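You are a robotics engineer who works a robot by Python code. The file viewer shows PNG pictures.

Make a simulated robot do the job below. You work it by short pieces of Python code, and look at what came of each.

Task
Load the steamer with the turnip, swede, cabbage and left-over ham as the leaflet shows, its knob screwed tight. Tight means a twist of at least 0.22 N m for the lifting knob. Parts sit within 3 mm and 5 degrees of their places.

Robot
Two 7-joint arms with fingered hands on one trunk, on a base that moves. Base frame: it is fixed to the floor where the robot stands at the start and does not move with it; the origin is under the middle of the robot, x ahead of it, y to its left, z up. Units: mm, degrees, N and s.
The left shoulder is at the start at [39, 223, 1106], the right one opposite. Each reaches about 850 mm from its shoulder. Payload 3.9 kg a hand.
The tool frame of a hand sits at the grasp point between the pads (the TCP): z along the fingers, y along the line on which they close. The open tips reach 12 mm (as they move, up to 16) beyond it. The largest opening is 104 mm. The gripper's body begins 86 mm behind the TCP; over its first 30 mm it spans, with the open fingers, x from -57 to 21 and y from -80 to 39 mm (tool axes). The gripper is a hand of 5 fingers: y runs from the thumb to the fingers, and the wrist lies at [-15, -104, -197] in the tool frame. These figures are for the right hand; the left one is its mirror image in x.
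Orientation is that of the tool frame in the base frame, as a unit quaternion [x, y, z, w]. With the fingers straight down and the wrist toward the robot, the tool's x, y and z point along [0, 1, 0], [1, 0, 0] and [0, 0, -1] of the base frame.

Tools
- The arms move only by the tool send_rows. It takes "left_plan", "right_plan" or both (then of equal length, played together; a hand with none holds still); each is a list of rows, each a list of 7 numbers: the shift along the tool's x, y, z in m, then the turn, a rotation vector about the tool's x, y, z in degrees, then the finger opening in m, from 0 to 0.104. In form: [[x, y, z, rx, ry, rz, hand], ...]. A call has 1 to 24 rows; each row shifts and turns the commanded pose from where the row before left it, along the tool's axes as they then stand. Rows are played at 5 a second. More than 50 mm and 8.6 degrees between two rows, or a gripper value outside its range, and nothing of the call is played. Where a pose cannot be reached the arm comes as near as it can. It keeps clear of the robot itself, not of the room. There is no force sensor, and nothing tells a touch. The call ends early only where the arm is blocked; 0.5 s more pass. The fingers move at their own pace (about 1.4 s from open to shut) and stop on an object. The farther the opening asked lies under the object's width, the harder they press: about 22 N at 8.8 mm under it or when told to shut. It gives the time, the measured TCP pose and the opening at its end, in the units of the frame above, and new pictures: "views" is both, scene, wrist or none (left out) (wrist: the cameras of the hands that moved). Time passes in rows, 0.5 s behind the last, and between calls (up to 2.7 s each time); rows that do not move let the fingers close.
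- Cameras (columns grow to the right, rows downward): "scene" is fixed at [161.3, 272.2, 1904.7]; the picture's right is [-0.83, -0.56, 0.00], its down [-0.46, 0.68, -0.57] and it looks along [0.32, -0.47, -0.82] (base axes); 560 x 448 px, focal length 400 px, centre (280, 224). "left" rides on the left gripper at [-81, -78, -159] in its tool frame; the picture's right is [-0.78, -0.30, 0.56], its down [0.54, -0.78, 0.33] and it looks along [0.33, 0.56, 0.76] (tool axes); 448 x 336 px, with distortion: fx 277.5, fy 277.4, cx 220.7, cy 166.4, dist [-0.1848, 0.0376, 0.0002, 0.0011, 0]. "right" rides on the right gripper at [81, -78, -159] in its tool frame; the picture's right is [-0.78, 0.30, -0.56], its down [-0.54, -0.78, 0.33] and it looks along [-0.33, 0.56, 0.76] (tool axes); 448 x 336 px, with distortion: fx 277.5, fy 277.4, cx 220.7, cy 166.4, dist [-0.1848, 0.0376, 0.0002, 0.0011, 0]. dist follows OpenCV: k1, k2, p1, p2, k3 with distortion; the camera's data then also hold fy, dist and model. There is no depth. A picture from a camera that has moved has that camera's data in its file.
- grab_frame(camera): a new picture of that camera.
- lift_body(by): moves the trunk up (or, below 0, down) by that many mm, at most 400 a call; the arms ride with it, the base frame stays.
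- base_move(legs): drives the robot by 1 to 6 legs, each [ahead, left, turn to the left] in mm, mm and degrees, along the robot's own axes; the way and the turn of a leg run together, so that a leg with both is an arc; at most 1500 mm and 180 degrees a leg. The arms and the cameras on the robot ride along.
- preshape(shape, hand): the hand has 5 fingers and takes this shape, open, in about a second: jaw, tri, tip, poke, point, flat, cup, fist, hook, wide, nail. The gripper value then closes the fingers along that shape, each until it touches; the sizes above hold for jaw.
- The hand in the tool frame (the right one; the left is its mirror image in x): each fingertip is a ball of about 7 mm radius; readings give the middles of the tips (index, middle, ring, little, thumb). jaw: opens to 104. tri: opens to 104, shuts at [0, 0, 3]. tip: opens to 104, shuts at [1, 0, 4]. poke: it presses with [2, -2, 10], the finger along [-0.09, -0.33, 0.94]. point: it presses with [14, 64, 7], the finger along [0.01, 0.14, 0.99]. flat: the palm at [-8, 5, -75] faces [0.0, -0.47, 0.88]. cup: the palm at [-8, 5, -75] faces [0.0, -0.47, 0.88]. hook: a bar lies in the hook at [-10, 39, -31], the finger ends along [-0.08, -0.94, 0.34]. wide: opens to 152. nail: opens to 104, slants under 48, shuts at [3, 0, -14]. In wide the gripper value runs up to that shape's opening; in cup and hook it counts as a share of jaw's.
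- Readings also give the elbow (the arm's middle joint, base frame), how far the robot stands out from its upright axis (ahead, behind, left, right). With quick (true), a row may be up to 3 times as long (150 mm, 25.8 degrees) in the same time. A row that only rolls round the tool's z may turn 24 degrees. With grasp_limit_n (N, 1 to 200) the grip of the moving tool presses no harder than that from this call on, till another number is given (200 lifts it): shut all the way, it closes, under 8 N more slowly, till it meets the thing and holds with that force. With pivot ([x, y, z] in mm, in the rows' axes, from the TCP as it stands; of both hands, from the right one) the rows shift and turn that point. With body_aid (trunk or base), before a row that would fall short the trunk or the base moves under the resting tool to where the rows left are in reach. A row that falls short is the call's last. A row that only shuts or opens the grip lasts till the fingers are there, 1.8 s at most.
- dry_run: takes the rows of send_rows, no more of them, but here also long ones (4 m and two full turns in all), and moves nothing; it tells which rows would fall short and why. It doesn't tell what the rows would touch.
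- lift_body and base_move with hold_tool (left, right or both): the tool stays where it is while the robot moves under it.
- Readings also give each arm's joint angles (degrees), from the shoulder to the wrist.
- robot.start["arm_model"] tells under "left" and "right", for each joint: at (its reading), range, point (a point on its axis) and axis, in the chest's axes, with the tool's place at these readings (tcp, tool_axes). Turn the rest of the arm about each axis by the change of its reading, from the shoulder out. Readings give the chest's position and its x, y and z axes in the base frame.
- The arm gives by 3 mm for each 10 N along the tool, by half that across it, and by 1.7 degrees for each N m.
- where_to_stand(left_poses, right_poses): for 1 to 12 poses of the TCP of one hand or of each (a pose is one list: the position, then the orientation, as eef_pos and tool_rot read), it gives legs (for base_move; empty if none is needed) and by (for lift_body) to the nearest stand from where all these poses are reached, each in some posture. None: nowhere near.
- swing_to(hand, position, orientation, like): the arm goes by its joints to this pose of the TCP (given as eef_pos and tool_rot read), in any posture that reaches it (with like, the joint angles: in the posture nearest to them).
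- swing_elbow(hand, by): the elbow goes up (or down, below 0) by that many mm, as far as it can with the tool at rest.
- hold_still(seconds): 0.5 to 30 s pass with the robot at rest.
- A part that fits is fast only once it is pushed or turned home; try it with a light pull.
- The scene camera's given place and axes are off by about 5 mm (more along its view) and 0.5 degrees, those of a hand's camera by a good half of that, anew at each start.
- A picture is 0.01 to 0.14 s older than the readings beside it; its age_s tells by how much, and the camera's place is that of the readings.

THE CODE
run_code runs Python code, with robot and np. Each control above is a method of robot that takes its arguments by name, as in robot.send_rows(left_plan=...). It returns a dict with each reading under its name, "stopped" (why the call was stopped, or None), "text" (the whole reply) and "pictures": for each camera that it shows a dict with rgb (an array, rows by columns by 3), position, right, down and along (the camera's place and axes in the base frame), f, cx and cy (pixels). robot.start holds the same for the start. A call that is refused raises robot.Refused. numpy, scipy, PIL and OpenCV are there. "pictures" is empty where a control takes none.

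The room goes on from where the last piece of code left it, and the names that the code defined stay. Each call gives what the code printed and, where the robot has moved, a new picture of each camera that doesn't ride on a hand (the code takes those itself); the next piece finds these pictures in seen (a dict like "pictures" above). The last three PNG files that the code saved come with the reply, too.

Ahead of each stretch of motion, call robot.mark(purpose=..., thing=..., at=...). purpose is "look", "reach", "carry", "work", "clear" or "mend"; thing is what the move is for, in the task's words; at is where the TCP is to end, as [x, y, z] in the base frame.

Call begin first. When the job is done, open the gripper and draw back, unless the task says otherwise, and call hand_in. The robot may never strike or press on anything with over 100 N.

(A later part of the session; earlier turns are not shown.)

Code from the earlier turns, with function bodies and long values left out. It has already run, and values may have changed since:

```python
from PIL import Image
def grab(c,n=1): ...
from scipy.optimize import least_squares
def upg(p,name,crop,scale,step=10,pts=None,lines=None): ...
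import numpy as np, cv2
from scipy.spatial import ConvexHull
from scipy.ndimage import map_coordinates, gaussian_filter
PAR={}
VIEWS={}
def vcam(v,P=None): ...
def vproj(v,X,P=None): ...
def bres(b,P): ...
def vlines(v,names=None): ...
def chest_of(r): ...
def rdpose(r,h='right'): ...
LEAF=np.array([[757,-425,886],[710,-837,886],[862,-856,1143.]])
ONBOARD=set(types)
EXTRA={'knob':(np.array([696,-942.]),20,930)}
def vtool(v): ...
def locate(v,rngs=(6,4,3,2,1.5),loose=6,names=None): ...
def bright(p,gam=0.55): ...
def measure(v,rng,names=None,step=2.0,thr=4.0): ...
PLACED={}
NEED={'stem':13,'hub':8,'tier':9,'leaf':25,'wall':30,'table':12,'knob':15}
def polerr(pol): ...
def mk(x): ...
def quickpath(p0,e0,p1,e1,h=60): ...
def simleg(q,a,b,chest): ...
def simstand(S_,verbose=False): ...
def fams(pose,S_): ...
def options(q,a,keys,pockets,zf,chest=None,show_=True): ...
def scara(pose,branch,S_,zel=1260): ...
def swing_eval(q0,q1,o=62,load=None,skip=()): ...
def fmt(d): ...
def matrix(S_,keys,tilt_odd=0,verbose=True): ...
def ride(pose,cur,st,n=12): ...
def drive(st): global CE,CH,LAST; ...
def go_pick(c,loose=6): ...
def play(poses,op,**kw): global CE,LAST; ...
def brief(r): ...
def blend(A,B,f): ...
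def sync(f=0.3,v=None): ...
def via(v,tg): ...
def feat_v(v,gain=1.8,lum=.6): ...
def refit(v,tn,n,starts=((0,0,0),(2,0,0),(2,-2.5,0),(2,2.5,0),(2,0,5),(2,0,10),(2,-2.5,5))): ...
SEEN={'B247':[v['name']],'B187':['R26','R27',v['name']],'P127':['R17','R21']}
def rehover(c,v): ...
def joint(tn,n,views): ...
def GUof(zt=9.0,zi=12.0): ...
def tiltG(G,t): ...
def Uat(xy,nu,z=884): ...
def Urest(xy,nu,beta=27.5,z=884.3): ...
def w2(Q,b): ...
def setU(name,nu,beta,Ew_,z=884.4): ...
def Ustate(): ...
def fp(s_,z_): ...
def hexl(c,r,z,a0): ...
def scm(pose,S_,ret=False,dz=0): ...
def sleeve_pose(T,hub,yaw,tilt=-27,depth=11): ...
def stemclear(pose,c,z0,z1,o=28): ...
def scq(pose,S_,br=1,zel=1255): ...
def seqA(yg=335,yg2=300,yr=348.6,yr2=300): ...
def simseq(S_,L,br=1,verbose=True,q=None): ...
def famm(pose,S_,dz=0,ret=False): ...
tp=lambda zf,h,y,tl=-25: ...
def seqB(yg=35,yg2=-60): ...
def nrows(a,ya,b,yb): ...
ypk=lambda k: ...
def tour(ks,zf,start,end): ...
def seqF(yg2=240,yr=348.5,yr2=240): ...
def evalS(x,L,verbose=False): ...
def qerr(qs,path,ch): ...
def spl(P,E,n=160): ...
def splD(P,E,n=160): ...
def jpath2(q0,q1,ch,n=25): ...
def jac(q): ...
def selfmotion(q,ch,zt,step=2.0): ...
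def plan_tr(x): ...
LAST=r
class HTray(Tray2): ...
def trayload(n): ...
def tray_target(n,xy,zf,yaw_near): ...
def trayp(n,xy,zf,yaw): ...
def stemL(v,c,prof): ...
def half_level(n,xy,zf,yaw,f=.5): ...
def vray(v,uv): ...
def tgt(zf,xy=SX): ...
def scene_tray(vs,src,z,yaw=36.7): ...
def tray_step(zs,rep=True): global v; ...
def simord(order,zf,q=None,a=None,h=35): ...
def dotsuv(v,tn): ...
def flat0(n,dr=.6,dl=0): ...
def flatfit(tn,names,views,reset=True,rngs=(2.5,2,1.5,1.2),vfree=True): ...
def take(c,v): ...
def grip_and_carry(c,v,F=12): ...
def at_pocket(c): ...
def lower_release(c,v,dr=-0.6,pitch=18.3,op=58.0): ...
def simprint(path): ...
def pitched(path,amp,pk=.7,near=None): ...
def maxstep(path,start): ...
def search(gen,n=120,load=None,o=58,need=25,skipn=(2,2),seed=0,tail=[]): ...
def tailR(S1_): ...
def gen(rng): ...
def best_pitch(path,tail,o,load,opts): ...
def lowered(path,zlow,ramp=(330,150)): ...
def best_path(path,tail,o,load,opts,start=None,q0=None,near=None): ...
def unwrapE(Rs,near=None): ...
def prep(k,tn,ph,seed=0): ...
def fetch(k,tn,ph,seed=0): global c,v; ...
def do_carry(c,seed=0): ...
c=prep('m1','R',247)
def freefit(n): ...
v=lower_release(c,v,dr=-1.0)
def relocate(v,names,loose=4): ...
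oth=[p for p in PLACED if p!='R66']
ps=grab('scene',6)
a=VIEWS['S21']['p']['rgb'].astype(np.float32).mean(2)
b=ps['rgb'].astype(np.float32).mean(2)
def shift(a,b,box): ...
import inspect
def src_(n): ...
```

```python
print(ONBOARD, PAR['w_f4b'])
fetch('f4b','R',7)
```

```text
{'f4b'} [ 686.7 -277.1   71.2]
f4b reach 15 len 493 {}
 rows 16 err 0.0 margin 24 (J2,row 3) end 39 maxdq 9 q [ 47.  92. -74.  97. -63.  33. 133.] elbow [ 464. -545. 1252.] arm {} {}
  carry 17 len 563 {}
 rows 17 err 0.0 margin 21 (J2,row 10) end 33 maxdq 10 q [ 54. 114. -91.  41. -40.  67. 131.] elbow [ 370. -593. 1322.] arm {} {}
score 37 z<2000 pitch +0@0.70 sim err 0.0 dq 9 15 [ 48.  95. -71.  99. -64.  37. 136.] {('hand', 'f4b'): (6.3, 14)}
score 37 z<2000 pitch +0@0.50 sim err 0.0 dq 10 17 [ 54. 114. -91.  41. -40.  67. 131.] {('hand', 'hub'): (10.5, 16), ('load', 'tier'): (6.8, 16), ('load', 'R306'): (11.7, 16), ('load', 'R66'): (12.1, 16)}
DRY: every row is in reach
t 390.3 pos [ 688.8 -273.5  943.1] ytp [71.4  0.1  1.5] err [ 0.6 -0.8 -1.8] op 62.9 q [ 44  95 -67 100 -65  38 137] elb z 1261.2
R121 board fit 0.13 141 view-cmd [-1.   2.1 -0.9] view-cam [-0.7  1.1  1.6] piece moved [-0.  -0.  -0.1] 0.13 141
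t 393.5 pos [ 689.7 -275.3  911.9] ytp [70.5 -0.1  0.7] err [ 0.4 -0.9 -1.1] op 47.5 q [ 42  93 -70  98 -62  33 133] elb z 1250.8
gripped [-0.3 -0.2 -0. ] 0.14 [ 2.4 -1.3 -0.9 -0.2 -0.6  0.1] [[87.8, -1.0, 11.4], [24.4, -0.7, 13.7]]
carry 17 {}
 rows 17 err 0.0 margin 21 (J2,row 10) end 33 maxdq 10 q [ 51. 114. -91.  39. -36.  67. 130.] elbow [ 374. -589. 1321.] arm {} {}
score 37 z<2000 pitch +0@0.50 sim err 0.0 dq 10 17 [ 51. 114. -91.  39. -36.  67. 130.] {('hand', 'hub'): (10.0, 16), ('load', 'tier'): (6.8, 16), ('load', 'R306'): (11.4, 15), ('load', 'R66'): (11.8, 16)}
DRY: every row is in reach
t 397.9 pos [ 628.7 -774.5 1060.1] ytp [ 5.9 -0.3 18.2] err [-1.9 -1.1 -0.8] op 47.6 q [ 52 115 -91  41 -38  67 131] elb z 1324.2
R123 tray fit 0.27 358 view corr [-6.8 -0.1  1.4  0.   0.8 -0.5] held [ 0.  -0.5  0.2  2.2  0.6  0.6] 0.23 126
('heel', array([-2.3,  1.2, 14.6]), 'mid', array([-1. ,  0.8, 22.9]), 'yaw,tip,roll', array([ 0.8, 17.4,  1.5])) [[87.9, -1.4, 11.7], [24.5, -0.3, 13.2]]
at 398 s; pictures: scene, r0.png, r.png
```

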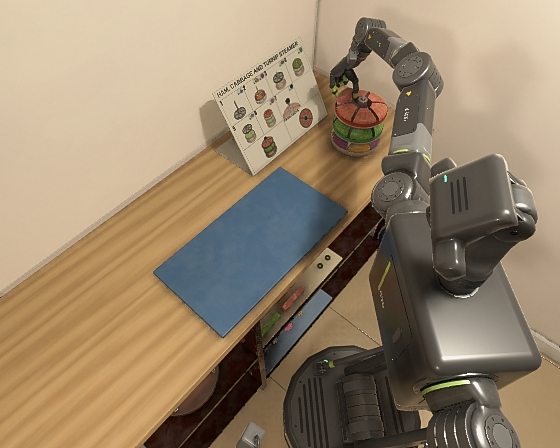

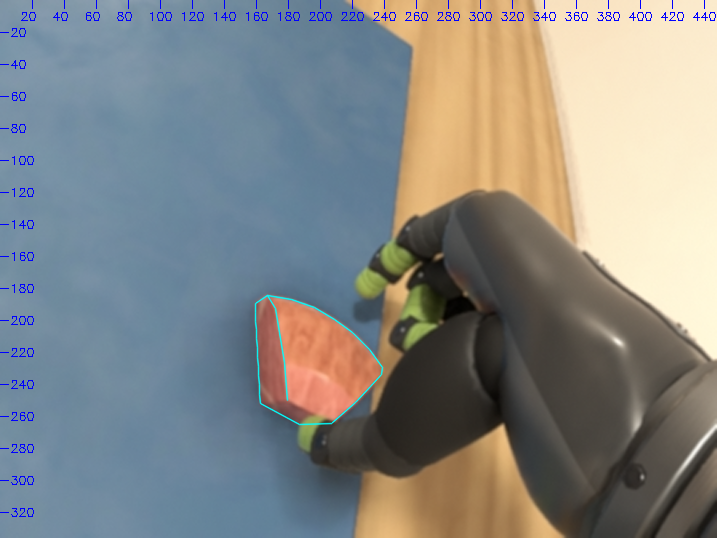

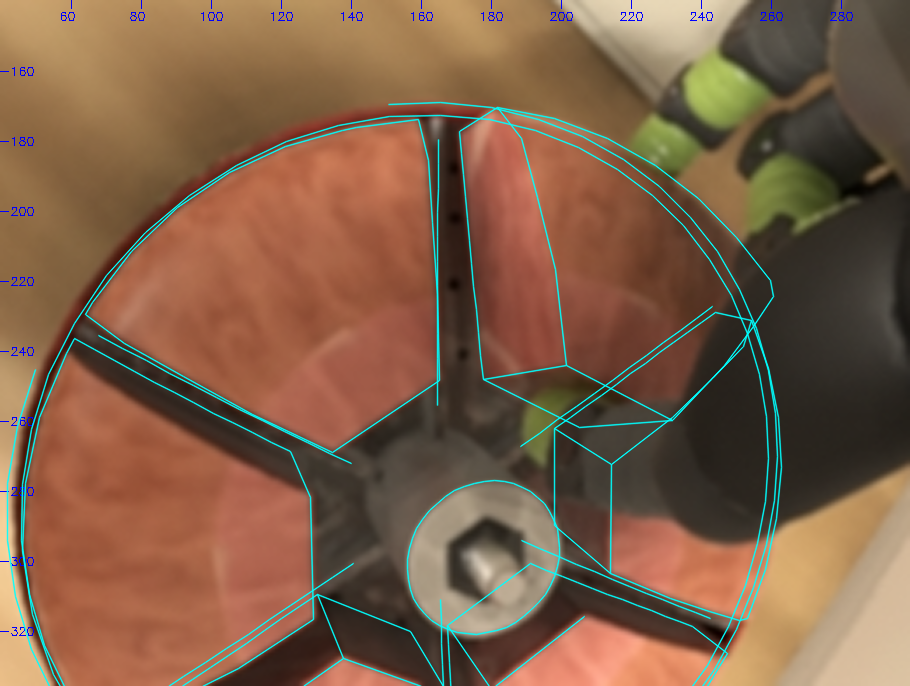

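```python
v=lower_release(c,v,dr=-1.0)
```

```text
th 17.9 h0 9.1 move [ 1.5 -0.3 -5.3]
t 400.0 pos [ 630.3 -775.6 1056.3] ytp [ 5.6  1.1 18.3] err [-1.1 -1.4  0.9] op 59.5 q [ 51 115 -91  44 -39  64 132] elb z 1327.9
t 401.2 pos [ 631.2 -774.8 1080.3] ytp [ 5.6  1.1 18.5] err [-1.2 -0.7 -1.1] op 59.8 q [ 48 116 -86  42 -39  67 133] elb z 1338.9
tray fit 0.38 394 [-8.2  1.6 -0.6  0.3  1.3 -0.5]
  R6 mid [ 1.9 -1.8] yaw -1.5 res 0.21 out 0.41 n 117
  R306 mid [ 2.1 -0.7] yaw -0.2 res 0.29 out 0.21 n 692
  R246 mid [ 1.7 -0.8] yaw 0.6 res 0.24 out 0.09 n 618
  R186 mid [2.  0.8] yaw 0.5 res 0.21 out 0.10 n 495
  R126 mid [ 1.4 -0. ] yaw -0.3 res 0.19 out 0.11 n 473
  R66 mid [1.6 0.8] yaw 0.9 res 0.13 out 0.06 n 303
  R6 mid [ 1.6 -1.3] yaw -1.8 res 0.20 out 0.30 n 118
at 401 s; pictures: scene, r.png
```

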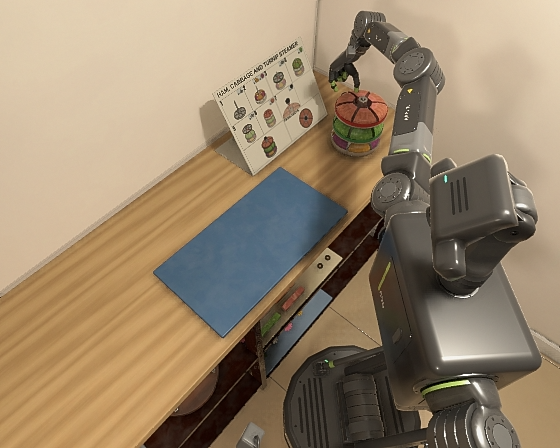

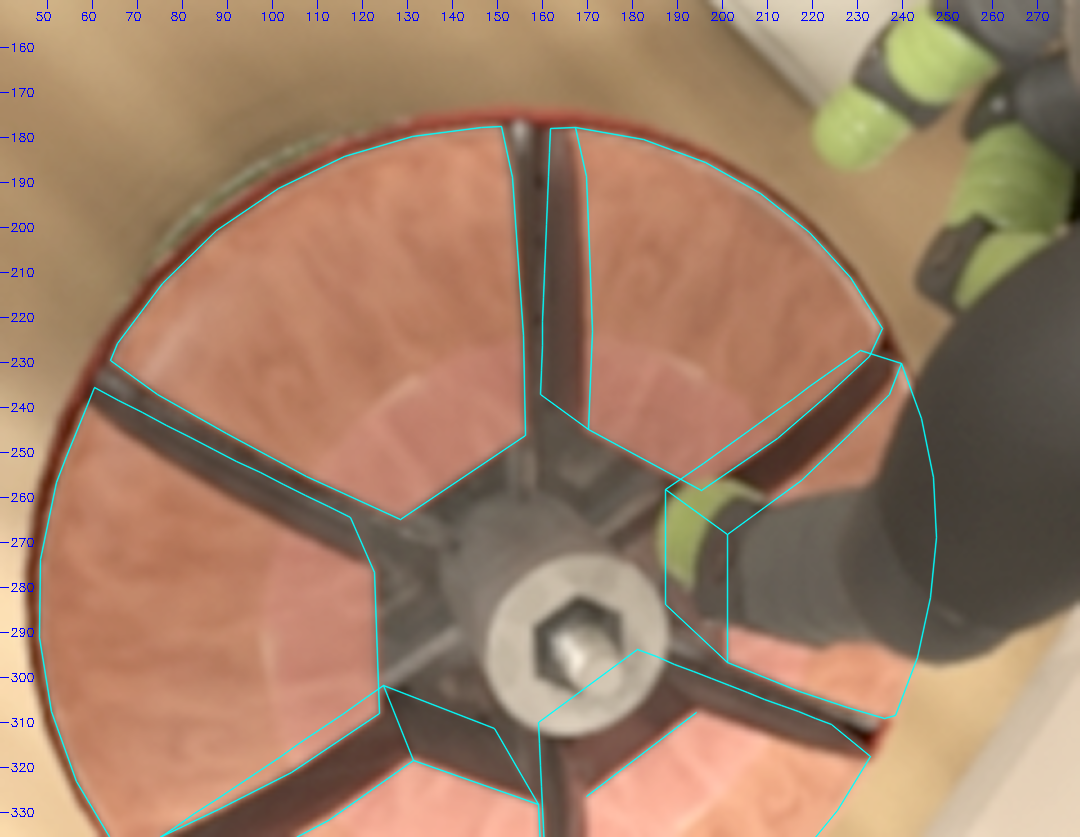

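```python
KN=np.array([706,-960.5,903.5])
res=[]
for k_,v_ in VIEWS.items():
    try:
        R_,o_=vcam(v_)[:2]
        Xc=R_@(KN-o_)
        if Xc[2]<50: continue
        if abs(Xc[0]/Xc[2])>.9 or abs(Xc[1]/Xc[2])>.7: continue
        uv=vproj(v_,KN[None])[0]; H_,W_=v_['p']['rgb'].shape[:2]
        if 15<uv[0]<W_-15 and 15<uv[1]<H_-15: res.append((np.linalg.norm(Xc),k_,uv))
    except Exception as e: print(k_,e)
res.sort(key=lambda x:x[0]); print([(round(a),b,c_.round().tolist()) for a,b,c_ in res])
tiles=[]
for d_,k_,uv in res[:24]:
    im=bright(VIEWS[k_]['p'],.7); im=im['rgb'] if isinstance(im,dict) else im
    t_=cv2.getRectSubPix(np.ascontiguousarray(im),(56,56),tuple(map(float,uv))); t_=cv2.resize(t_,None,fx=4,fy=4,interpolation=cv2.INTER_CUBIC); cv2.putText(t_,k_,(4,16),0,.5,(0,255,255),1); tiles.append(t_)
while len(tiles)%6: tiles.append(np.zeros_like(tiles[0]))
Image.fromarray(np.vstack([np.hstack(tiles[i:i+6]) for i in range(0,len(tiles),6)])).save('k.png')
```

```text
[(268, 'R28', [23.0, 32.0]), (298, 'R32', [277.0, 63.0]), (306, 'R75', [27.0, 58.0]), (312, 'R33', [261.0, 72.0]), (330, 'R76', [43.0, 66.0]), (336, 'R71', [247.0, 82.0]), (360, 'R56', [358.0, 252.0]), (361, 'R72', [231.0, 90.0]), (362, 'R107', [35.0, 78.0]), (363, 'R17', [356.0, 248.0]), (374, 'R57', [335.0, 243.0]), (384, 'R108', [41.0, 92.0]), (392, 'R103', [219.0, 97.0]), (396, 'R67', [75.0, 123.0]), (399, 'R87', [318.0, 239.0]), (408, 'R104', [212.0, 104.0]), (417, 'R88', [302.0, 237.0]), (424, 'R99', [75.0, 139.0]), (429, 'R66', [83.0, 144.0]), (441, 'R68', [57.0, 129.0]), (443, 'R123', [290.0, 232.0]), (446, 'R98', [78.0, 151.0]), (460, 'R124', [278.0, 229.0]), (461, 'R97', [80.0, 160.0]), (462, 'R100', [62.0, 143.0]), (472, 'R65', [93.0, 162.0]), (474, 'R96', [83.0, 162.0]), (486, 'R64',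 [95.0, 169.0]), (499, 'R63', [93.0, 176.0]), (514, 'R55', [430.0, 286.0]), (524, 'R54', [409.0, 286.0]), (532, 'R49', [403.0, 286.0]), (532, 'R50', [403.0, 286.0]), (538, 'R53', [406.0, 280.0]), (538, 'R52', [406.0, 280.0]), (553, 'R95', [102.0, 101.0]), (568, 'R62', [106.0, 118.0]), (625, 'R61', [148.0, 40.0]), (682, 'R4', [333.0, 288.0]), (682, 'R5', [332.0, 288.0]), (683, 'R6', [332.0, 288.0]), (700, 'R3', [309.0, 286.0]), (855, 'R0', [347.0, 207.0]), (932, 'R1', [309.0, 217.0]), (1683, 'S18', [346.0, 96.0]), (1683, 'S19', [346.0, 96.0]), (1683, 'S20', [346.0, 96.0]), (1683, 'S21', [346.0, 96.0]), (1683, 'S16', [346.0, 96.0]), (1683, 'S0', [346.0, 96.0]), (1683, 'S2', [346.0, 96.0]), (1683, 'S7', [346.0, 96.0]), (1683, 'S9', [346.0, 96.0]), (1683, 'S10', [346.0, 96.0]), (1683, 'S11', [346.0, 96.0]), (1683, 'S12', [346.0, 96.0]), (1683, 'S13', [346.0, 96.0]), (1683, 'S14', [346.0, 96.0]), (1683, 'S15', [346.0, 96.0]), (1683, 'S17', [346.0, 96.0])]
at 401 s; pictures: k.png
```

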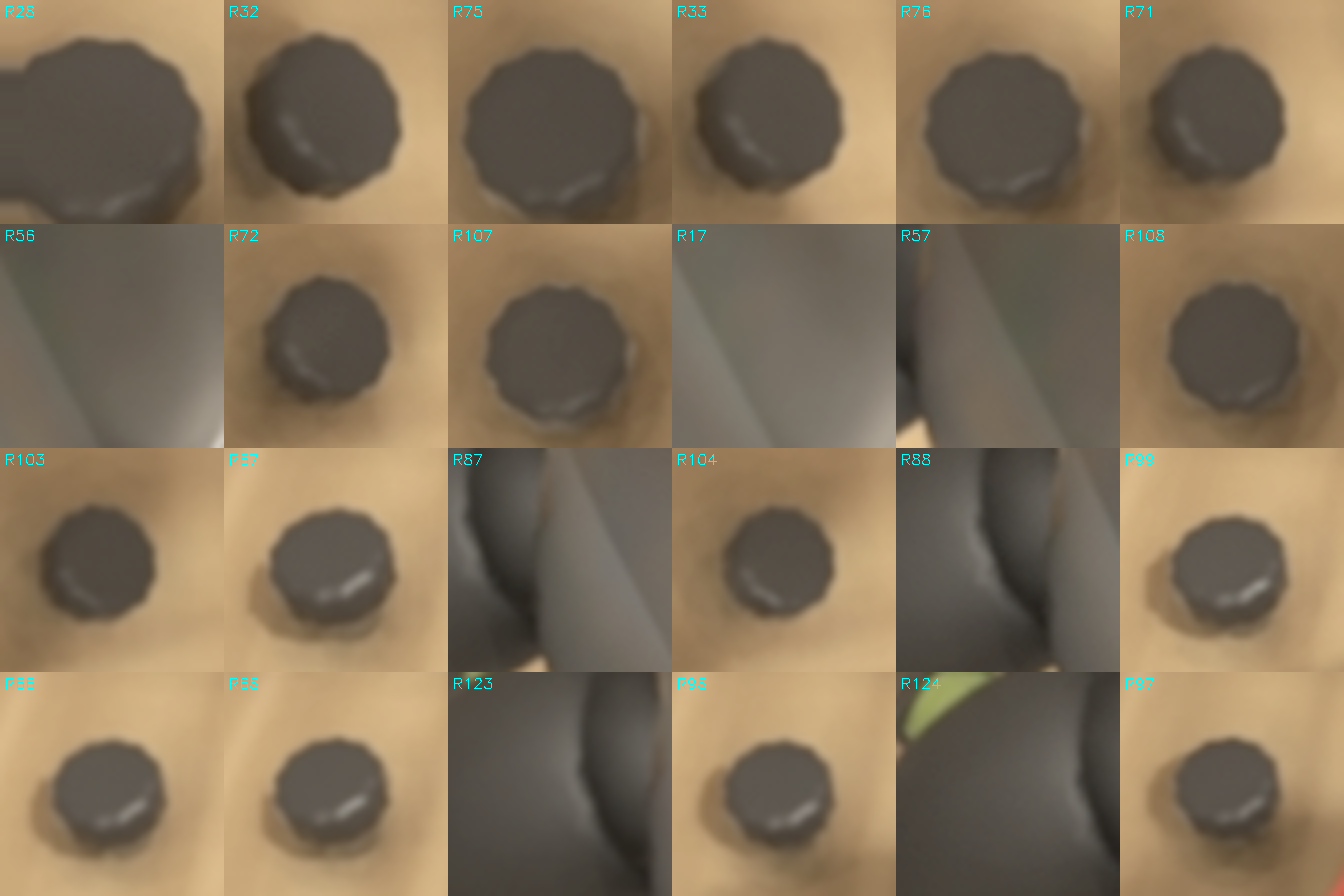

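```python
tiles=[]
for k_ in ['R67','R99','R68','R100','R63','R95','R62','R61','R3','R0','R1','R4']:
    v_=VIEWS[k_]; uv=vproj(v_,(KN-[0,0,6])[None])[0]
    im=bright(v_['p'],.8); im=im['rgb'] if isinstance(im,dict) else im
    R_,o_=vcam(v_)[:2]; d_=KN-o_
    t_=cv2.getRectSubPix(np.ascontiguousarray(im),(44,44),tuple(map(float,uv))); t_=cv2.resize(t_,None,fx=7,fy=7,interpolation=cv2.INTER_CUBIC); cv2.putText(t_,k_+' el %d'%np.degrees(np.arcsin(-d_[2]/np.linalg.norm(d_))),(4,16),0,.5,(0,255,255),1); tiles.append(t_)
Image.fromarray(np.vstack([np.hstack(tiles[i:i+4]) for i in range(0,len(tiles),4)])).save('k.png')
# leaflet views
LC=np.array([760,-720,1000.]); res=[]
for k_,v_ in VIEWS.items():
    R_,o_=vcam(v_)[:2]; Xc=R_@(LC-o_)
    if Xc[2]<50 or abs(Xc[0]/Xc[2])>.7 or abs(Xc[1]/Xc[2])>.5: continue
    uv=vproj(v_,LC[None])[0]; d_=(LC-o_)/np.linalg.norm(Xc); res.append((k_,round(np.linalg.norm(Xc)),uv.round().tolist(),round(d_@[.93,-.1,-.35],2)))
print([r_ for r_ in res if r_[3]>.7 and r_[0][0]!='S'])
```

```text
[('R0', 692, [324.0, 130.0], np.float64(0.88)), ('R1', 768, [283.0, 152.0], np.float64(0.86)), ('R37', 294, [397.0, 235.0], np.float64(0.99)), ('R83', 307, [367.0, 230.0], np.float64(0.97)), ('R84', 320, [347.0, 223.0], np.float64(0.94)), ('R87', 241, [260.0, 46.0], np.float64(0.89)), ('R88', 259, [241.0, 60.0], np.float64(0.86)), ('R119', 350, [323.0, 218.0], np.float64(0.92)), ('R120', 363, [313.0, 218.0], np.float64(0.9)), ('R123', 291, [225.0, 71.0], np.float64(0.82)), ('R124', 304, [215.0, 78.0], np.float64(0.8))]
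at 401 s; pictures: k.png
```

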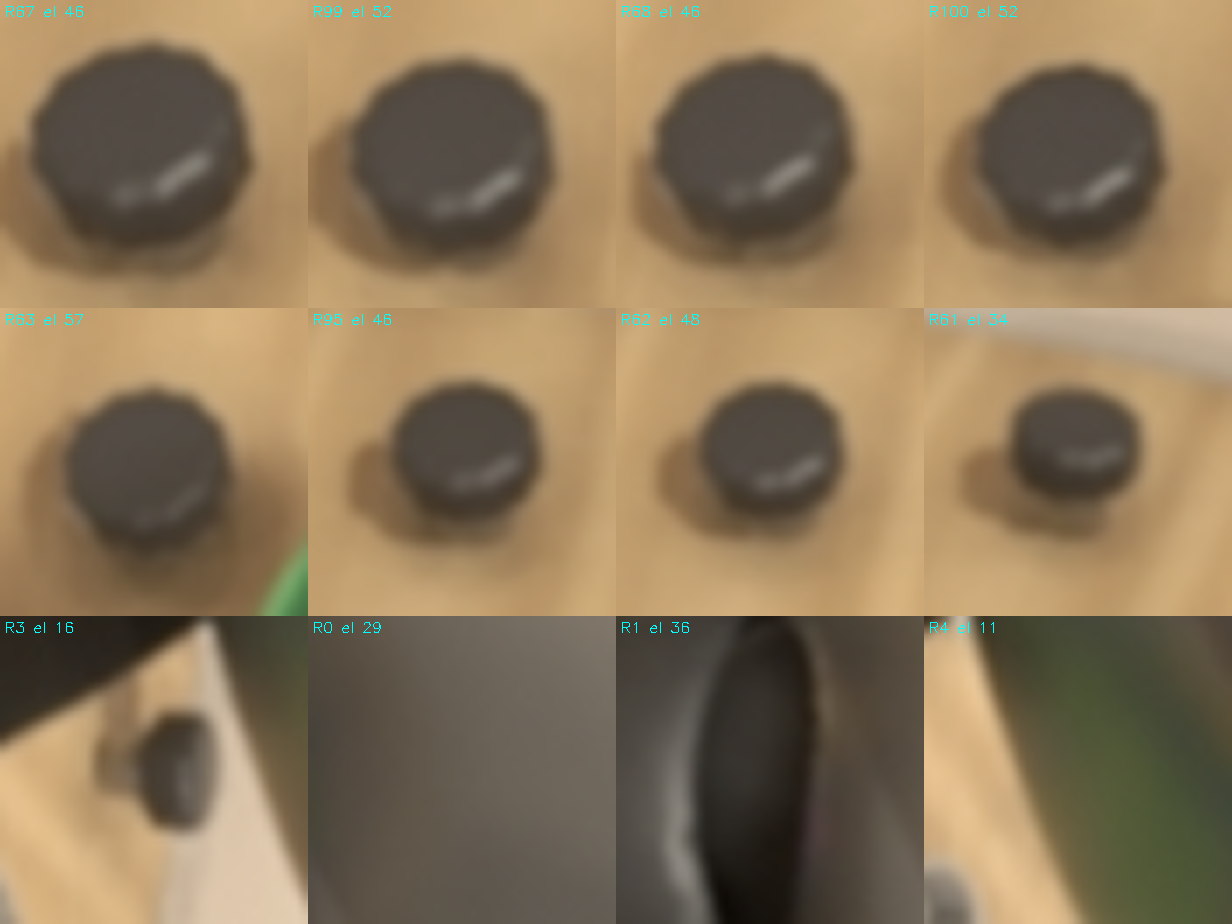

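```python
def rgbof(p,g=.8):
    im=bright(p,g); return im['rgb'] if isinstance(im,dict) else im
ims=[cv2.resize(rgbof(VIEWS[k_]['p'],.9),None,fx=1.5,fy=1.5,interpolation=cv2.INTER_CUBIC) for k_ in ['R37','R119','R87','R123','R0','R1']]
Image.fromarray(np.vstack([np.hstack(ims[i:i+2]) for i in (0,2,4)])).save('k.png')
```

```text
at 401 s; pictures: k.png
```

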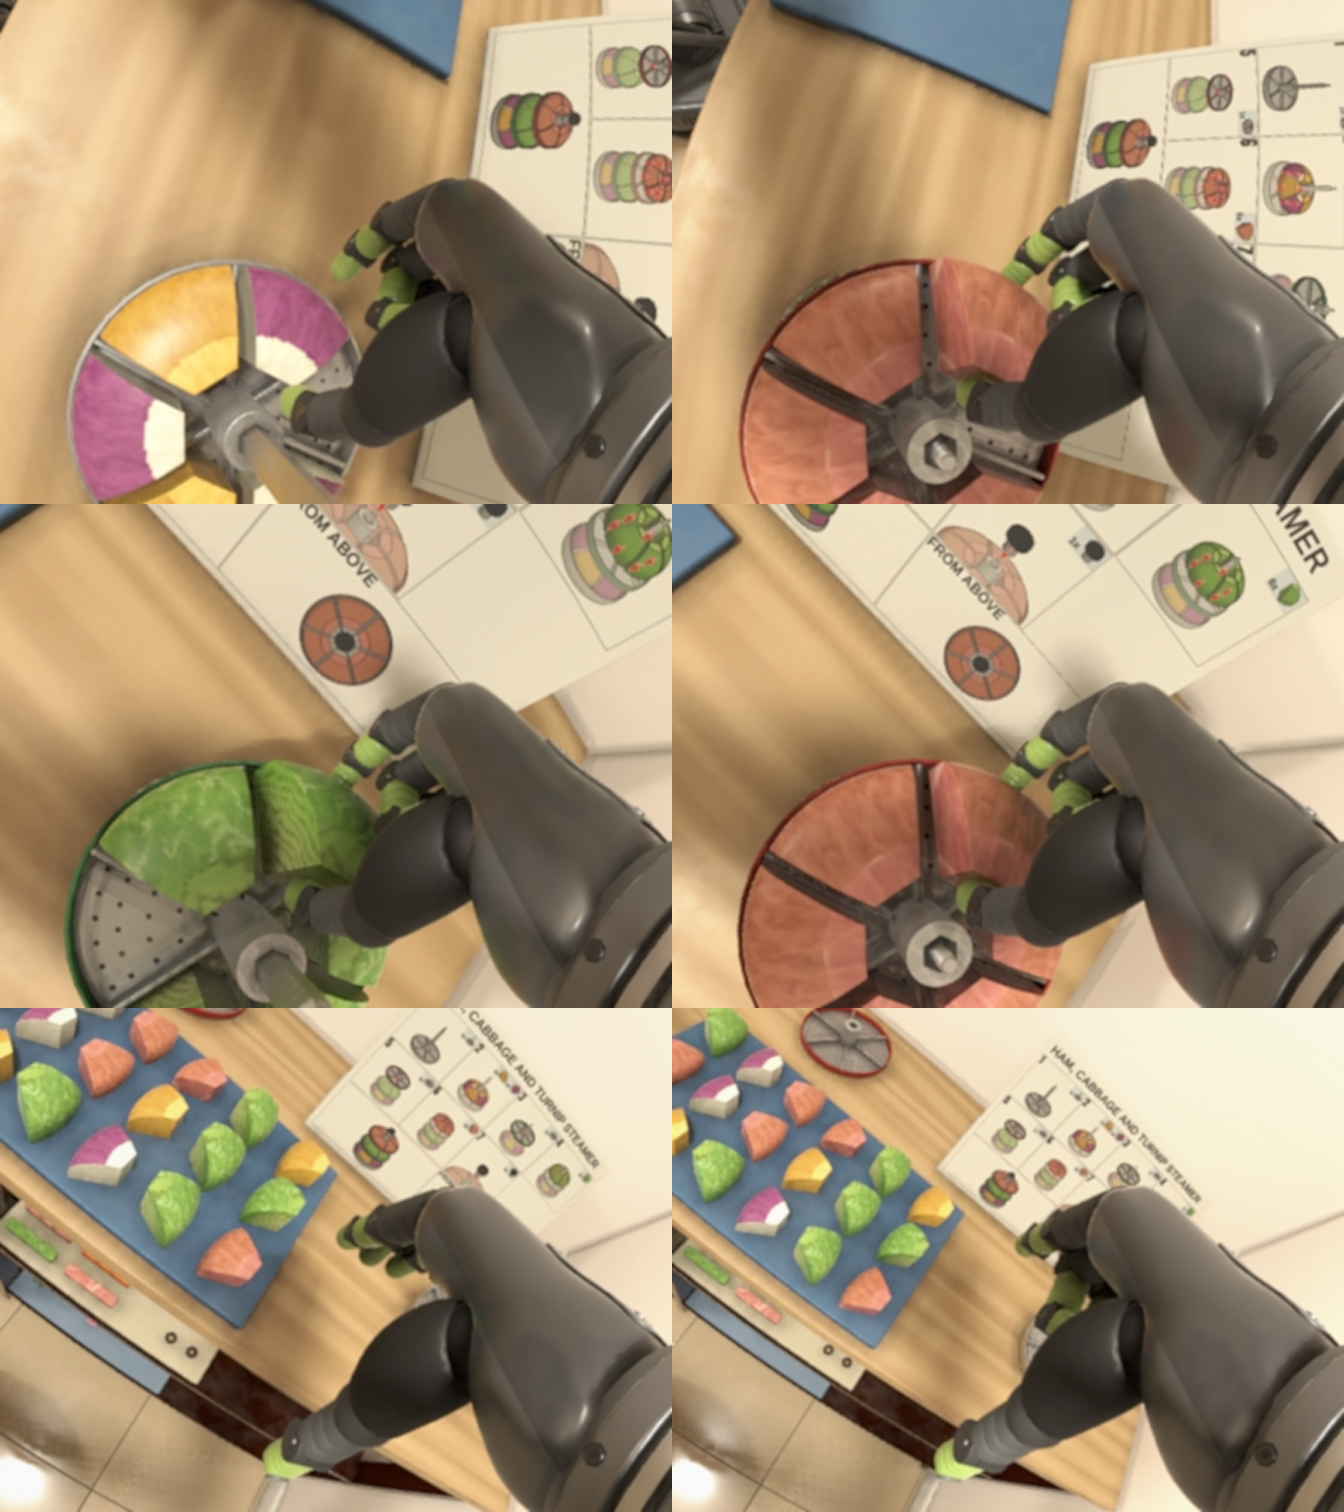

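```python
def contour_sub(v,uv,rpx,n=72):
    im=v['p']['rgb'].astype(float); g=gaussian_filter(im[...,0],.5); pts=[]
    for a in np.linspace(0,2*np.pi,n,endpoint=False):
        d=np.array([np.cos(a),np.sin(a)]); t=np.arange(rpx*.45,rpx*1.5,.2); xy=uv+t[:,None]*d
        if (xy<1).any() or xy[:,0].max()>im.shape[1]-2 or xy[:,1].max()>im.shape[0]-2: continue
        pr=map_coordinates(g,[xy[:,1],xy[:,0]],order=3); gr=np.gradient(pr); j=gr.argmax()
        if j<3 or j>len(t)-4 or gr[j]<1.3: continue
        pts.append(xy[j])
    return np.array(pts)
def knob_pts(k,N=12):
    x,y,zt,hh,R_,c1,r1,c0,r0,ph=k; a=np.radians(ph)+np.arange(N)*2*np.pi/N; u=np.c_[np.cos(a),np.sin(a)]
    return np.vstack([np.c_[u*r+[x,y],np.full(N,z)] for r,z in ((R_-r1,zt),(R_,zt-c1),(R_,zt-hh+c0),(R_-r0,zt-hh))])
def hull_res(uvm,pts):
    eq=ConvexHull(uvm).equations; return (pts@eq[:,:2].T+eq[:,2]).max(1)
KV=['R32','R33','R75','R76','R71','R72','R107','R108','R103','R104','R67','R99','R66','R68','R100','R95','R62','R61','R3']
CT={}
for k_ in KV:
    v_=VIEWS[k_]; uv=vproj(v_,KN[None])[0]; d_=np.linalg.norm(KN-vcam(v_)[1]); rp=18*277/d_
    g=v_['p']['rgb'][...,0].astype(float); x0,y0=np.round(uv).astype(int); w=int(rp*1.9); sub=g[max(0,y0-w):y0+w,max(0,x0-w):x0+w]; m=sub<(sub.min()+.25*(np.median(sub)-sub.min())+12)
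    yy,xx=np.nonzero(m); kk=np.hypot(xx+max(0,x0-w)-uv[0],yy+max(0,y0-w)-uv[1])<rp*1.7; c_=np.array([xx[kk].mean()+max(0,x0-w),yy[kk].mean()+max(0,y0-w)])
    CT[k_]=contour_sub(v_,c_,rp)
def kres(x,N=12):
    out=[]; Pk=knob_pts(x[:10],N)
    for i,k_ in enumerate(KV):
        v_=VIEWS[k_]; o=x[10+2*i:12+2*i]; d_=np.linalg.norm(KN-vcam(v_)[1])
        out+= [hull_res(vproj(v_,Pk)+o,CT[k_])/.25,o/1.5]
    out.append((x[5:9]-3)/3); return np.concatenate(out)
for N in (10,12,14,16):
  bs=None
  for ph in np.arange(3)*120/N:
    o=least_squares(kres,np.r_[706,-960,913,18,18,3,3,3,3,ph,np.zeros(2*len(KV))],args=(N,),loss='soft_l1',max_nfev=25)
    if bs is None or o.cost<bs.cost: bs=o
  print(N,round(bs.cost),bs.x[:10].round(1))
  if N==12: KFIT=bs.x.copy()
tiles=[]
for i,k_ in enumerate(KV):
    v_=VIEWS[k_]; uvm=vproj(v_,knob_pts(KFIT[:10]))+KFIT[10+2*i:12+2*i]; uv=uvm.mean(0); S=56 if i<6 else 40; f_=240/S
    t_=cv2.getRectSubPix(np.ascontiguousarray(rgbof(v_['p'])),(S,S),tuple(map(float,uv))); t_=cv2.resize(t_,(240,240),interpolation=cv2.INTER_CUBIC); tr=lambda p:((p-uv)*f_+119.5)
    cv2.polylines(t_,[(tr(uvm[ConvexHull(uvm).vertices])*16).astype(np.int32)],True,(0,255,255),1,cv2.LINE_AA,4)
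    a=np.linspace(0,2*np.pi,30); ft=vproj(v_,np.c_[KFIT[0]+11*np.cos(a),KFIT[1]+11*np.sin(a),a*0+882.2])+KFIT[10+2*i:12+2*i]
    cv2.polylines(t_,[(tr(ft)*16).astype(np.int32)],True,(255,0,255),1,cv2.LINE_AA,4); cv2.putText(t_,k_,(4,16),0,.5,(0,255,255),1); tiles.append(t_)
tiles.append(tiles[0]*0); Image.fromarray(np.vstack([np.hstack(tiles[i:i+5]) for i in range(0,20,5)])).save('k.png'); print(KFIT[10:].reshape(-1,2).round(1).tolist())
```

```text
10 1445 [ 703.4 -949.4  917.1   19.1   18.8    3.    -0.6    4.9    6.8   17.9]
12 1281 [ 702.7 -948.6  918.4   19.5   19.1    1.6    0.7    5.8    8.1   24.8]
14 1415 [ 703.2 -949.5  918.7   19.2   19.     1.7    0.7    5.1    7.    -0.7]
16 1411 [ 703.3 -949.2  918.    19.3   18.9    1.2    0.5    5.5    7.6    2.4]
[[-0.0, -1.0], [0.0, -1.2], [0.3, -3.3], [0.7, -3.4], [0.4, -1.5], [1.8, -1.3], [0.5, -3.0], [1.4, -4.4], [0.4, -1.7], [2.8, -2.1], [-0.5, -1.4], [-0.7, -0.9], [-0.8, -1.0], [-0.3, -1.3], [-0.0, -1.3], [0.4, -1.2], [0.2, -1.6], [-1.1, -0.4], [-0.2, -1.0]]
at 401 s; pictures: k.png
```

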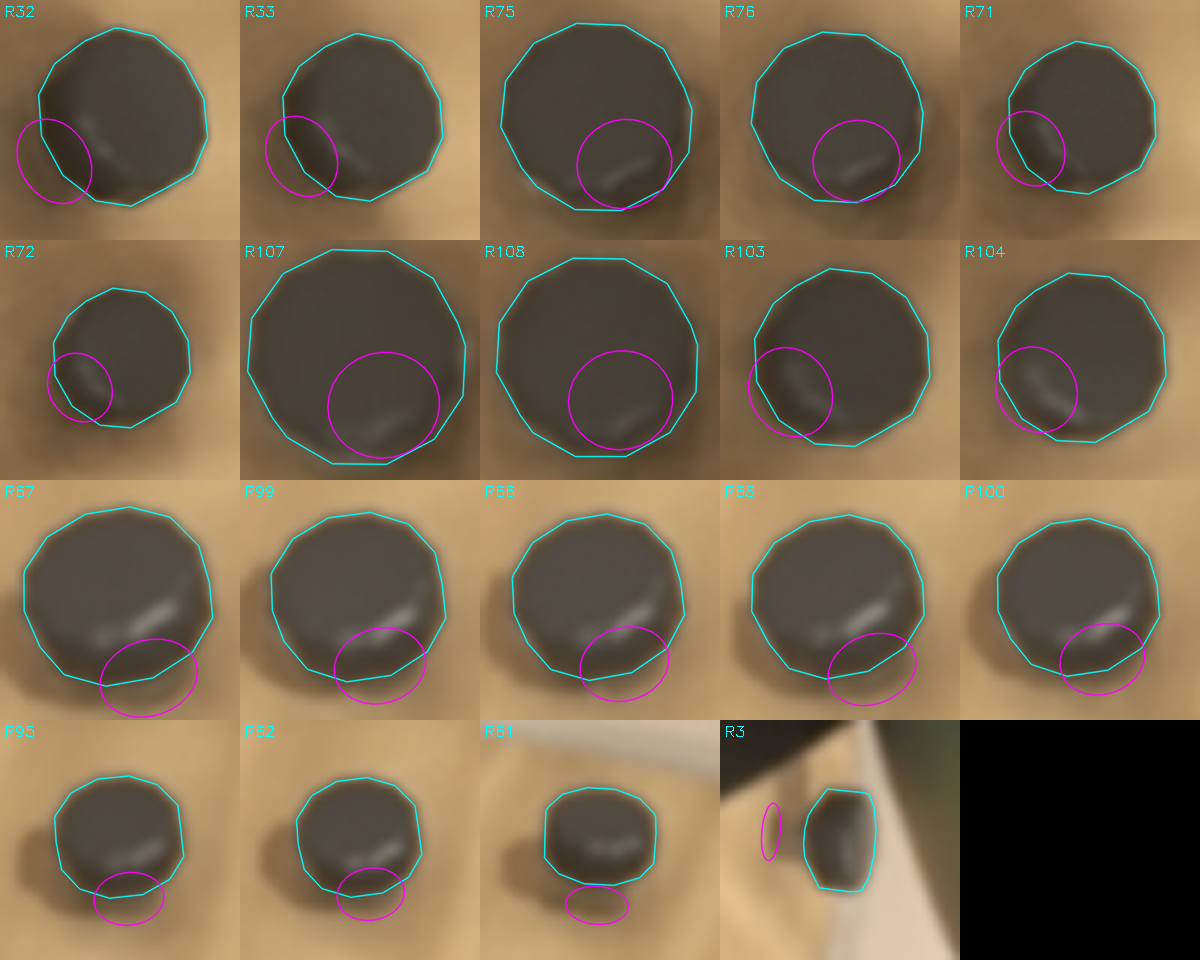

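```python
print(LAST['text'])
print({k:v_ for k,v_ in LAST.items() if k not in('text','pictures')})
print(EXTRA,NEED,LEAF)
t_,R_,J_,Pp_=jac(np.array(LAST['right_joint angles'],float)); print('J7 axis in tool',R_.T@J_[3:,6]/200, 'lin',R_.T@J_[:3,6]); print([(chest_of(LAST)[1]@p_+chest_of(LAST)[0]).round() for p_ in Pp_])
```

```text
time: 401.2
left_eef_pos: [214.4, 342.0, 1200.0]
left_tool_rot: [0.435, 0.896, -0.078, -0.04]
left_opening: 103.3
left_shape: jaw
left_fingertips: [[-6.1, 58.2, 3.2], [10.7, 59.6, 4.3], [27.8, 58.9, -0.4], [42.2, 57.2, -18.9], [-0.2, -58.6, 1.6]]
left_joint angles: [114.5, 71.7, -85.3, 119.7, -89.5, 92.4, -132.2]
left_elbow: [-127.1, 360.4, 1302.6]
right_eef_pos: [631.2, -774.8, 1080.3]
right_tool_rot: [0.664, 0.73, -0.125, -0.101]
right_opening: 59.8
right_shape: tip
right_fingertips: [[0.1, 35.1, 3.9], [-7.6, -3.2, -48.4], [-25.0, -7.3, -56.1], [-36.2, -9.5, -61.4], [0.3, -37.4, 2.7]]
right_joint angles: [48.0, 116.2, -86.5, 42.4, -39.0, 67.2, 132.7]
right_elbow: [371.0, -587.9, 1338.9]
right joints allow a turn about the tool's z of: [30.0, -10.0]
trunk travel left (down, up): [-363.0, 28.0]
robot x, y, heading: [106.7, -127.6, 38.5]
stands out: [458.0, 324.0, 594.0, 911.0]
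chest position: [83.7, -147.5, 1251.0]
chest axes: [[0.7833, 0.6217, -0.0021], [-0.6217, 0.7833, 0.0013], [0.0024, 0.0003, 1.0]]
{'stopped': None, 'time': 401.2, 'left_eef_pos': [214.4, 342.0, 1200.0], 'left_tool_rot': [0.435, 0.896, -0.078, -0.04], 'left_opening': 103.3, 'left_shape': 'jaw', 'left_fingertips': [[-6.1, 58.2, 3.2], [10.7, 59.6, 4.3], [27.8, 58.9, -0.4], [42.2, 57.2, -18.9], [-0.2, -58.6, 1.6]], 'left_joint angles': [114.5, 71.7, -85.3, 119.7, -89.5, 92.4, -132.2], 'left_elbow': [-127.1, 360.4, 1302.6], 'right_eef_pos': [631.2, -774.8, 1080.3], 'right_tool_rot': [0.664, 0.73, -0.125, -0.101], 'right_opening': 59.8, 'right_shape': 'tip', 'right_fingertips': [[0.1, 35.1, 3.9], [-7.6, -3.2, -48.4], [-25.0, -7.3, -56.1], [-36.2, -9.5, -61.4], [0.3, -37.4, 2.7]], 'right_joint angles': [48.0, 116.2, -86.5, 42.4, -39.0, 67.2, 132.7], 'right_elbow': [371.0, -587.9, 1338.9], "right joints allow a turn about the tool's z of": [30.0, -10.0], 'trunk travel left (down, up)': [-363.0, 28.0], 'robot x, y, heading': [106.7, -127.6, 38.5], 'stands out': [458.0, 324.0, 594.0, 911.0], 'chest position': [83.7, -147.5, 1251.0], 'chest axes': [[0.7833, 0.6217, -0.0021], [-0.6217, 0.7833, 0.0013], [0.0024, 0.0003, 1.0]]}
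{'knob': (array([ 706., -953.]), 20, 922)} {'stem': 18, 'hub': 8, 'tier': 9, 'leaf': 25, 'wall': 30, 'table': 12, 'knob': 15, 'P127': 11, 'B187': 11, 'B247': 11, 'B307': 11, 'B67': 11, 'B7': 11, 'G307': 11, 'G247': 11, 'G187': 11, 'G67': 11, 'G7': 11, 'G127': 11, 'R306': 11, 'R246': 11, 'R186': 11, 'R126': 11, 'R66': 11, 'R6': 11} [[ 757. -425.  886.]
 [ 710. -837.  886.]
 [ 862. -856. 1143.]]
J7 axis in tool [0.  0.6 0.8] lin [35.2 12.  -9. ]
[array([ 209., -241., 1252.]), array([ 252., -296., 1252.]), array([ 281., -385., 1281.]), array([ 367., -591., 1338.]), array([ 434., -663., 1335.]), array([ 595., -788., 1303.]), array([ 612., -787., 1251.])]
at 401 s; pictures: none, as the robot has not moved
```

```python
import re
def findsrc(name):
    for k in ['src11','src10','src9','src8','src7','src6','src5','src4','src3','src2','src','srcP']:
        s_=globals().get(k)
        if isinstance(s_,str):
            m=re.search(r'^def %s\(.*?(?=^\S)'%name,s_+'\nX',re.S|re.M)
            if m: print('#',k); print(m.group(0)); return
    print(name,'not found')
for n in ['simdiff','qerr','chest_at','toolR','ytp','route','resample','clearance','dists','hand_spheres','armcheck','torows','vcam','vtool','locate','_snap0','snap']: findsrc(n)
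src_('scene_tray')
```

```text
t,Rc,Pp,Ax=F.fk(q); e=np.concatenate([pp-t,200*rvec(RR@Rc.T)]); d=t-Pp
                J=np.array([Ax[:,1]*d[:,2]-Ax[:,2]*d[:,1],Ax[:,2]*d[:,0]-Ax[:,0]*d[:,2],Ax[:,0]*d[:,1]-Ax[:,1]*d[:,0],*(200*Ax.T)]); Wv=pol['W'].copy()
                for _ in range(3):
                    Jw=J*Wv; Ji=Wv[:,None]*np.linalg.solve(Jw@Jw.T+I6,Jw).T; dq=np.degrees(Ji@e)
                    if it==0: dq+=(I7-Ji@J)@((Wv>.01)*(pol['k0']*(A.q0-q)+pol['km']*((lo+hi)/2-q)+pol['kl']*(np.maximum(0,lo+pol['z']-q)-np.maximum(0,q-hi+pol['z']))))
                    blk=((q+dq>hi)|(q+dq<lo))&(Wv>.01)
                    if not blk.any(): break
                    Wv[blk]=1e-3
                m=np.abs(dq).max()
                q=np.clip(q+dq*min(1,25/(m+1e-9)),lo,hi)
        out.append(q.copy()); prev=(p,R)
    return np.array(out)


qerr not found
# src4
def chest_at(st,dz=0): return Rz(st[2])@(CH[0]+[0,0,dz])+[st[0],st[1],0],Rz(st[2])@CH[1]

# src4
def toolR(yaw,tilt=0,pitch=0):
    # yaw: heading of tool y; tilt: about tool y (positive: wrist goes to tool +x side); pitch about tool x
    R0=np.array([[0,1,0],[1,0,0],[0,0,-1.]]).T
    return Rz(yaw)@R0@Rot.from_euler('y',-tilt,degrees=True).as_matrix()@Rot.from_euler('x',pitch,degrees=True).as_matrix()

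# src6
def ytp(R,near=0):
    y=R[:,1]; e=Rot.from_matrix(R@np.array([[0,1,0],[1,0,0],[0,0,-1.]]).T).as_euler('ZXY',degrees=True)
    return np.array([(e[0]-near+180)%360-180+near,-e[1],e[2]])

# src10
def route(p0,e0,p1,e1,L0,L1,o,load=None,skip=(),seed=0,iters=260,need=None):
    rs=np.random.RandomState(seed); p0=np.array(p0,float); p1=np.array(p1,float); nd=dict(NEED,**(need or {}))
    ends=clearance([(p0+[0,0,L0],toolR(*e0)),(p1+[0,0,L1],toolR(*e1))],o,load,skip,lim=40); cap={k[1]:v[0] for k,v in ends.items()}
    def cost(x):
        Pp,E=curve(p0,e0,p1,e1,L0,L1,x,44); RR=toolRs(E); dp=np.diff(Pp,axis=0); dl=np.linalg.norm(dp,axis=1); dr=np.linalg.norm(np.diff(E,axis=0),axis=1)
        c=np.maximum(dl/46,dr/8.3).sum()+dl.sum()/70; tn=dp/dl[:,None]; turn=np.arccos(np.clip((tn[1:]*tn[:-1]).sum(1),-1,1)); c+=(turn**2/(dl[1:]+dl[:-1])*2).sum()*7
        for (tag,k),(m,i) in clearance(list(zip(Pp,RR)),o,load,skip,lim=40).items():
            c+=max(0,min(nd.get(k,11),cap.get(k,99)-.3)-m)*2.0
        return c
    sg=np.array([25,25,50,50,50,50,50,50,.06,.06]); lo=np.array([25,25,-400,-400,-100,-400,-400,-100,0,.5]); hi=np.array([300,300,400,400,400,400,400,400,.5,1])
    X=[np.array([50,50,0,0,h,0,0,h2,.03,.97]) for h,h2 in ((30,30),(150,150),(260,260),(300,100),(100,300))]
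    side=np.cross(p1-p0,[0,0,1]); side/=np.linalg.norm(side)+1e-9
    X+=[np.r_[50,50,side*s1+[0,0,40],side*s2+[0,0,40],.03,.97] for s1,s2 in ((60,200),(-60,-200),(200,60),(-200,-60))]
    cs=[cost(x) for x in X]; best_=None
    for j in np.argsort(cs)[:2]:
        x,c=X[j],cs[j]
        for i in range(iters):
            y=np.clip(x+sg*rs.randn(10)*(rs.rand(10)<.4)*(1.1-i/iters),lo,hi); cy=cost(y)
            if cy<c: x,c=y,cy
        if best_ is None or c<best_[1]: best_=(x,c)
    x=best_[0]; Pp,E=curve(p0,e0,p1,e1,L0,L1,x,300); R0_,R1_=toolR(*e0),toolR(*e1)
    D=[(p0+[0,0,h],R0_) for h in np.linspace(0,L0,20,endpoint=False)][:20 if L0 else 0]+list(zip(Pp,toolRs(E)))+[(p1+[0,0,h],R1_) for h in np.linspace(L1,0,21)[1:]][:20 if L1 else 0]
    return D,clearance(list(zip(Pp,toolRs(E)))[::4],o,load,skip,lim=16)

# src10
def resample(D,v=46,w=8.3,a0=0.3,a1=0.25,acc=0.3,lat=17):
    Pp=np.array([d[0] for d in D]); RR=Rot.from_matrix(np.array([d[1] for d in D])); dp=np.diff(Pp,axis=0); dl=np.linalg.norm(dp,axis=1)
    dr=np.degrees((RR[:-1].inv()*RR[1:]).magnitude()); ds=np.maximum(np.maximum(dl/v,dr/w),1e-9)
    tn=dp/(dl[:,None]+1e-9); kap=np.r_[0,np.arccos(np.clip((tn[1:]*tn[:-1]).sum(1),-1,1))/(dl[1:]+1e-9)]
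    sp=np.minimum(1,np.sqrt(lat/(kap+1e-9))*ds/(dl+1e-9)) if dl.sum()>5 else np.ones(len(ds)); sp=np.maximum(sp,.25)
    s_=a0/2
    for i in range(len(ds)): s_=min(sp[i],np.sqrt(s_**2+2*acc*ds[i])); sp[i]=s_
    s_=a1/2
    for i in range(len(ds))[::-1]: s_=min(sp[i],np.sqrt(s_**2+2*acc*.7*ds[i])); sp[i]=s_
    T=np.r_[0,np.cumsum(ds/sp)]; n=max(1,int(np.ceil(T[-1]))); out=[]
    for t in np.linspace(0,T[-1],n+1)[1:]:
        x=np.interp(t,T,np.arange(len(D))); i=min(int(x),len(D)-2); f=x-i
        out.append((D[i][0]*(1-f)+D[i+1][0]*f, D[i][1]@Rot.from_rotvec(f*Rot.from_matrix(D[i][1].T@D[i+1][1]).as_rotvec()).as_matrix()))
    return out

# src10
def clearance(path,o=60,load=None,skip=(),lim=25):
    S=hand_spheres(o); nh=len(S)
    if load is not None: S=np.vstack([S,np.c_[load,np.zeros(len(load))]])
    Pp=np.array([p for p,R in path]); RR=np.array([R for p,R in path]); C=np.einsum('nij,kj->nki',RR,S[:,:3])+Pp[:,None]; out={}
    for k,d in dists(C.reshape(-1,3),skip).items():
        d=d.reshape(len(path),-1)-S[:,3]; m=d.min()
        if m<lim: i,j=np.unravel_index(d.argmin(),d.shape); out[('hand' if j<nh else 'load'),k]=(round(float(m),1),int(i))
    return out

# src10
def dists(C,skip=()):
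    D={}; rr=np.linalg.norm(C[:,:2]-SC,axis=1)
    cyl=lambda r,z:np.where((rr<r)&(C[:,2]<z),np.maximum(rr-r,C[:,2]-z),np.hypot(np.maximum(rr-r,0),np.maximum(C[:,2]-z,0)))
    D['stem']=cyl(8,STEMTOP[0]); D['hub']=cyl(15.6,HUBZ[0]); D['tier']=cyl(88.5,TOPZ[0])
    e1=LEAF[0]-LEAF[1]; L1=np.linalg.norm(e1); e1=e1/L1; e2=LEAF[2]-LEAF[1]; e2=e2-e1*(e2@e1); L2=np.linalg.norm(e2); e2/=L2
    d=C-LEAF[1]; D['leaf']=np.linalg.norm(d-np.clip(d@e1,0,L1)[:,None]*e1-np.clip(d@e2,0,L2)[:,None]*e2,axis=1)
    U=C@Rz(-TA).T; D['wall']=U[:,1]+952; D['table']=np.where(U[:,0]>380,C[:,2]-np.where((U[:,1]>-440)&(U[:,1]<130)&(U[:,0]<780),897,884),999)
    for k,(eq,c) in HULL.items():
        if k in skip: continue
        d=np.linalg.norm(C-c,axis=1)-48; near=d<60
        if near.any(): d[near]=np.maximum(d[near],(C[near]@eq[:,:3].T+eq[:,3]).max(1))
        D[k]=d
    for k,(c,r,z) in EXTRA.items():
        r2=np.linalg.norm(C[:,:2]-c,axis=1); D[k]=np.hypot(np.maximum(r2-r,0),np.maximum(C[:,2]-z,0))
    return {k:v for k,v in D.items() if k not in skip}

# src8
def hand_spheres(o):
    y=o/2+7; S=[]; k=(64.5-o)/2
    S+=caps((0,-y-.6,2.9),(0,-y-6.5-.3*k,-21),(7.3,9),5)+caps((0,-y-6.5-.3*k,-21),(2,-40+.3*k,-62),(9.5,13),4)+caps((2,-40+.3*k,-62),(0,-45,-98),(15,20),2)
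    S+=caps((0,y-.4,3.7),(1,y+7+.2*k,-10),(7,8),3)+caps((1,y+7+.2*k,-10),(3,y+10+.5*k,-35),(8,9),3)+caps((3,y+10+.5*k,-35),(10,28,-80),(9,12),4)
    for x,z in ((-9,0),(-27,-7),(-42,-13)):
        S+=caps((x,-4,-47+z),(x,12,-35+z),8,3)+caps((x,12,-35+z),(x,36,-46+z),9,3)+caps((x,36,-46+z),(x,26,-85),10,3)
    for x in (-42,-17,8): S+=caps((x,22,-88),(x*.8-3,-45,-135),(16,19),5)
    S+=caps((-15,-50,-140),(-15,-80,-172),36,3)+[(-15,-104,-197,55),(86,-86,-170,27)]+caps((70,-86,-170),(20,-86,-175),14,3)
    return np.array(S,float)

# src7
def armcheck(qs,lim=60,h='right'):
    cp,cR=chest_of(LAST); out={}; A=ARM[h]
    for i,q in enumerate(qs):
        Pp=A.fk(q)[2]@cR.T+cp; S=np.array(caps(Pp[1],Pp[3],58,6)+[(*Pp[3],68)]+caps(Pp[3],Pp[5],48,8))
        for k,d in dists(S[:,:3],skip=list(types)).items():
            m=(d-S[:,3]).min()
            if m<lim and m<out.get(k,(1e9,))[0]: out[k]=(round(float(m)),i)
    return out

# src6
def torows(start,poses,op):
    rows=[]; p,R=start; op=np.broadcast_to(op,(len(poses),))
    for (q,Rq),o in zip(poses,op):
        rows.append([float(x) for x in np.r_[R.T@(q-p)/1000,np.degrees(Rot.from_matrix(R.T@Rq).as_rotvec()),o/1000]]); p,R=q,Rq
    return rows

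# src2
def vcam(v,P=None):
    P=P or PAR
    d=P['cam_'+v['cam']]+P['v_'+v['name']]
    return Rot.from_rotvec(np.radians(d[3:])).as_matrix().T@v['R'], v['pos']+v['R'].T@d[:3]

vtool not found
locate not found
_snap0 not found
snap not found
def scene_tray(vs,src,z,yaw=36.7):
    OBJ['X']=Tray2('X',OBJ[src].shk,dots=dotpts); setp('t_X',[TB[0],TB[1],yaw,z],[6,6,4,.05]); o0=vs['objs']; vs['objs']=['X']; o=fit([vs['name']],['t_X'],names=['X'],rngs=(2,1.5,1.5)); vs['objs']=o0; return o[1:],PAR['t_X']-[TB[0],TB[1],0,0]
at 401 s; pictures: none, as the robot has not moved
```

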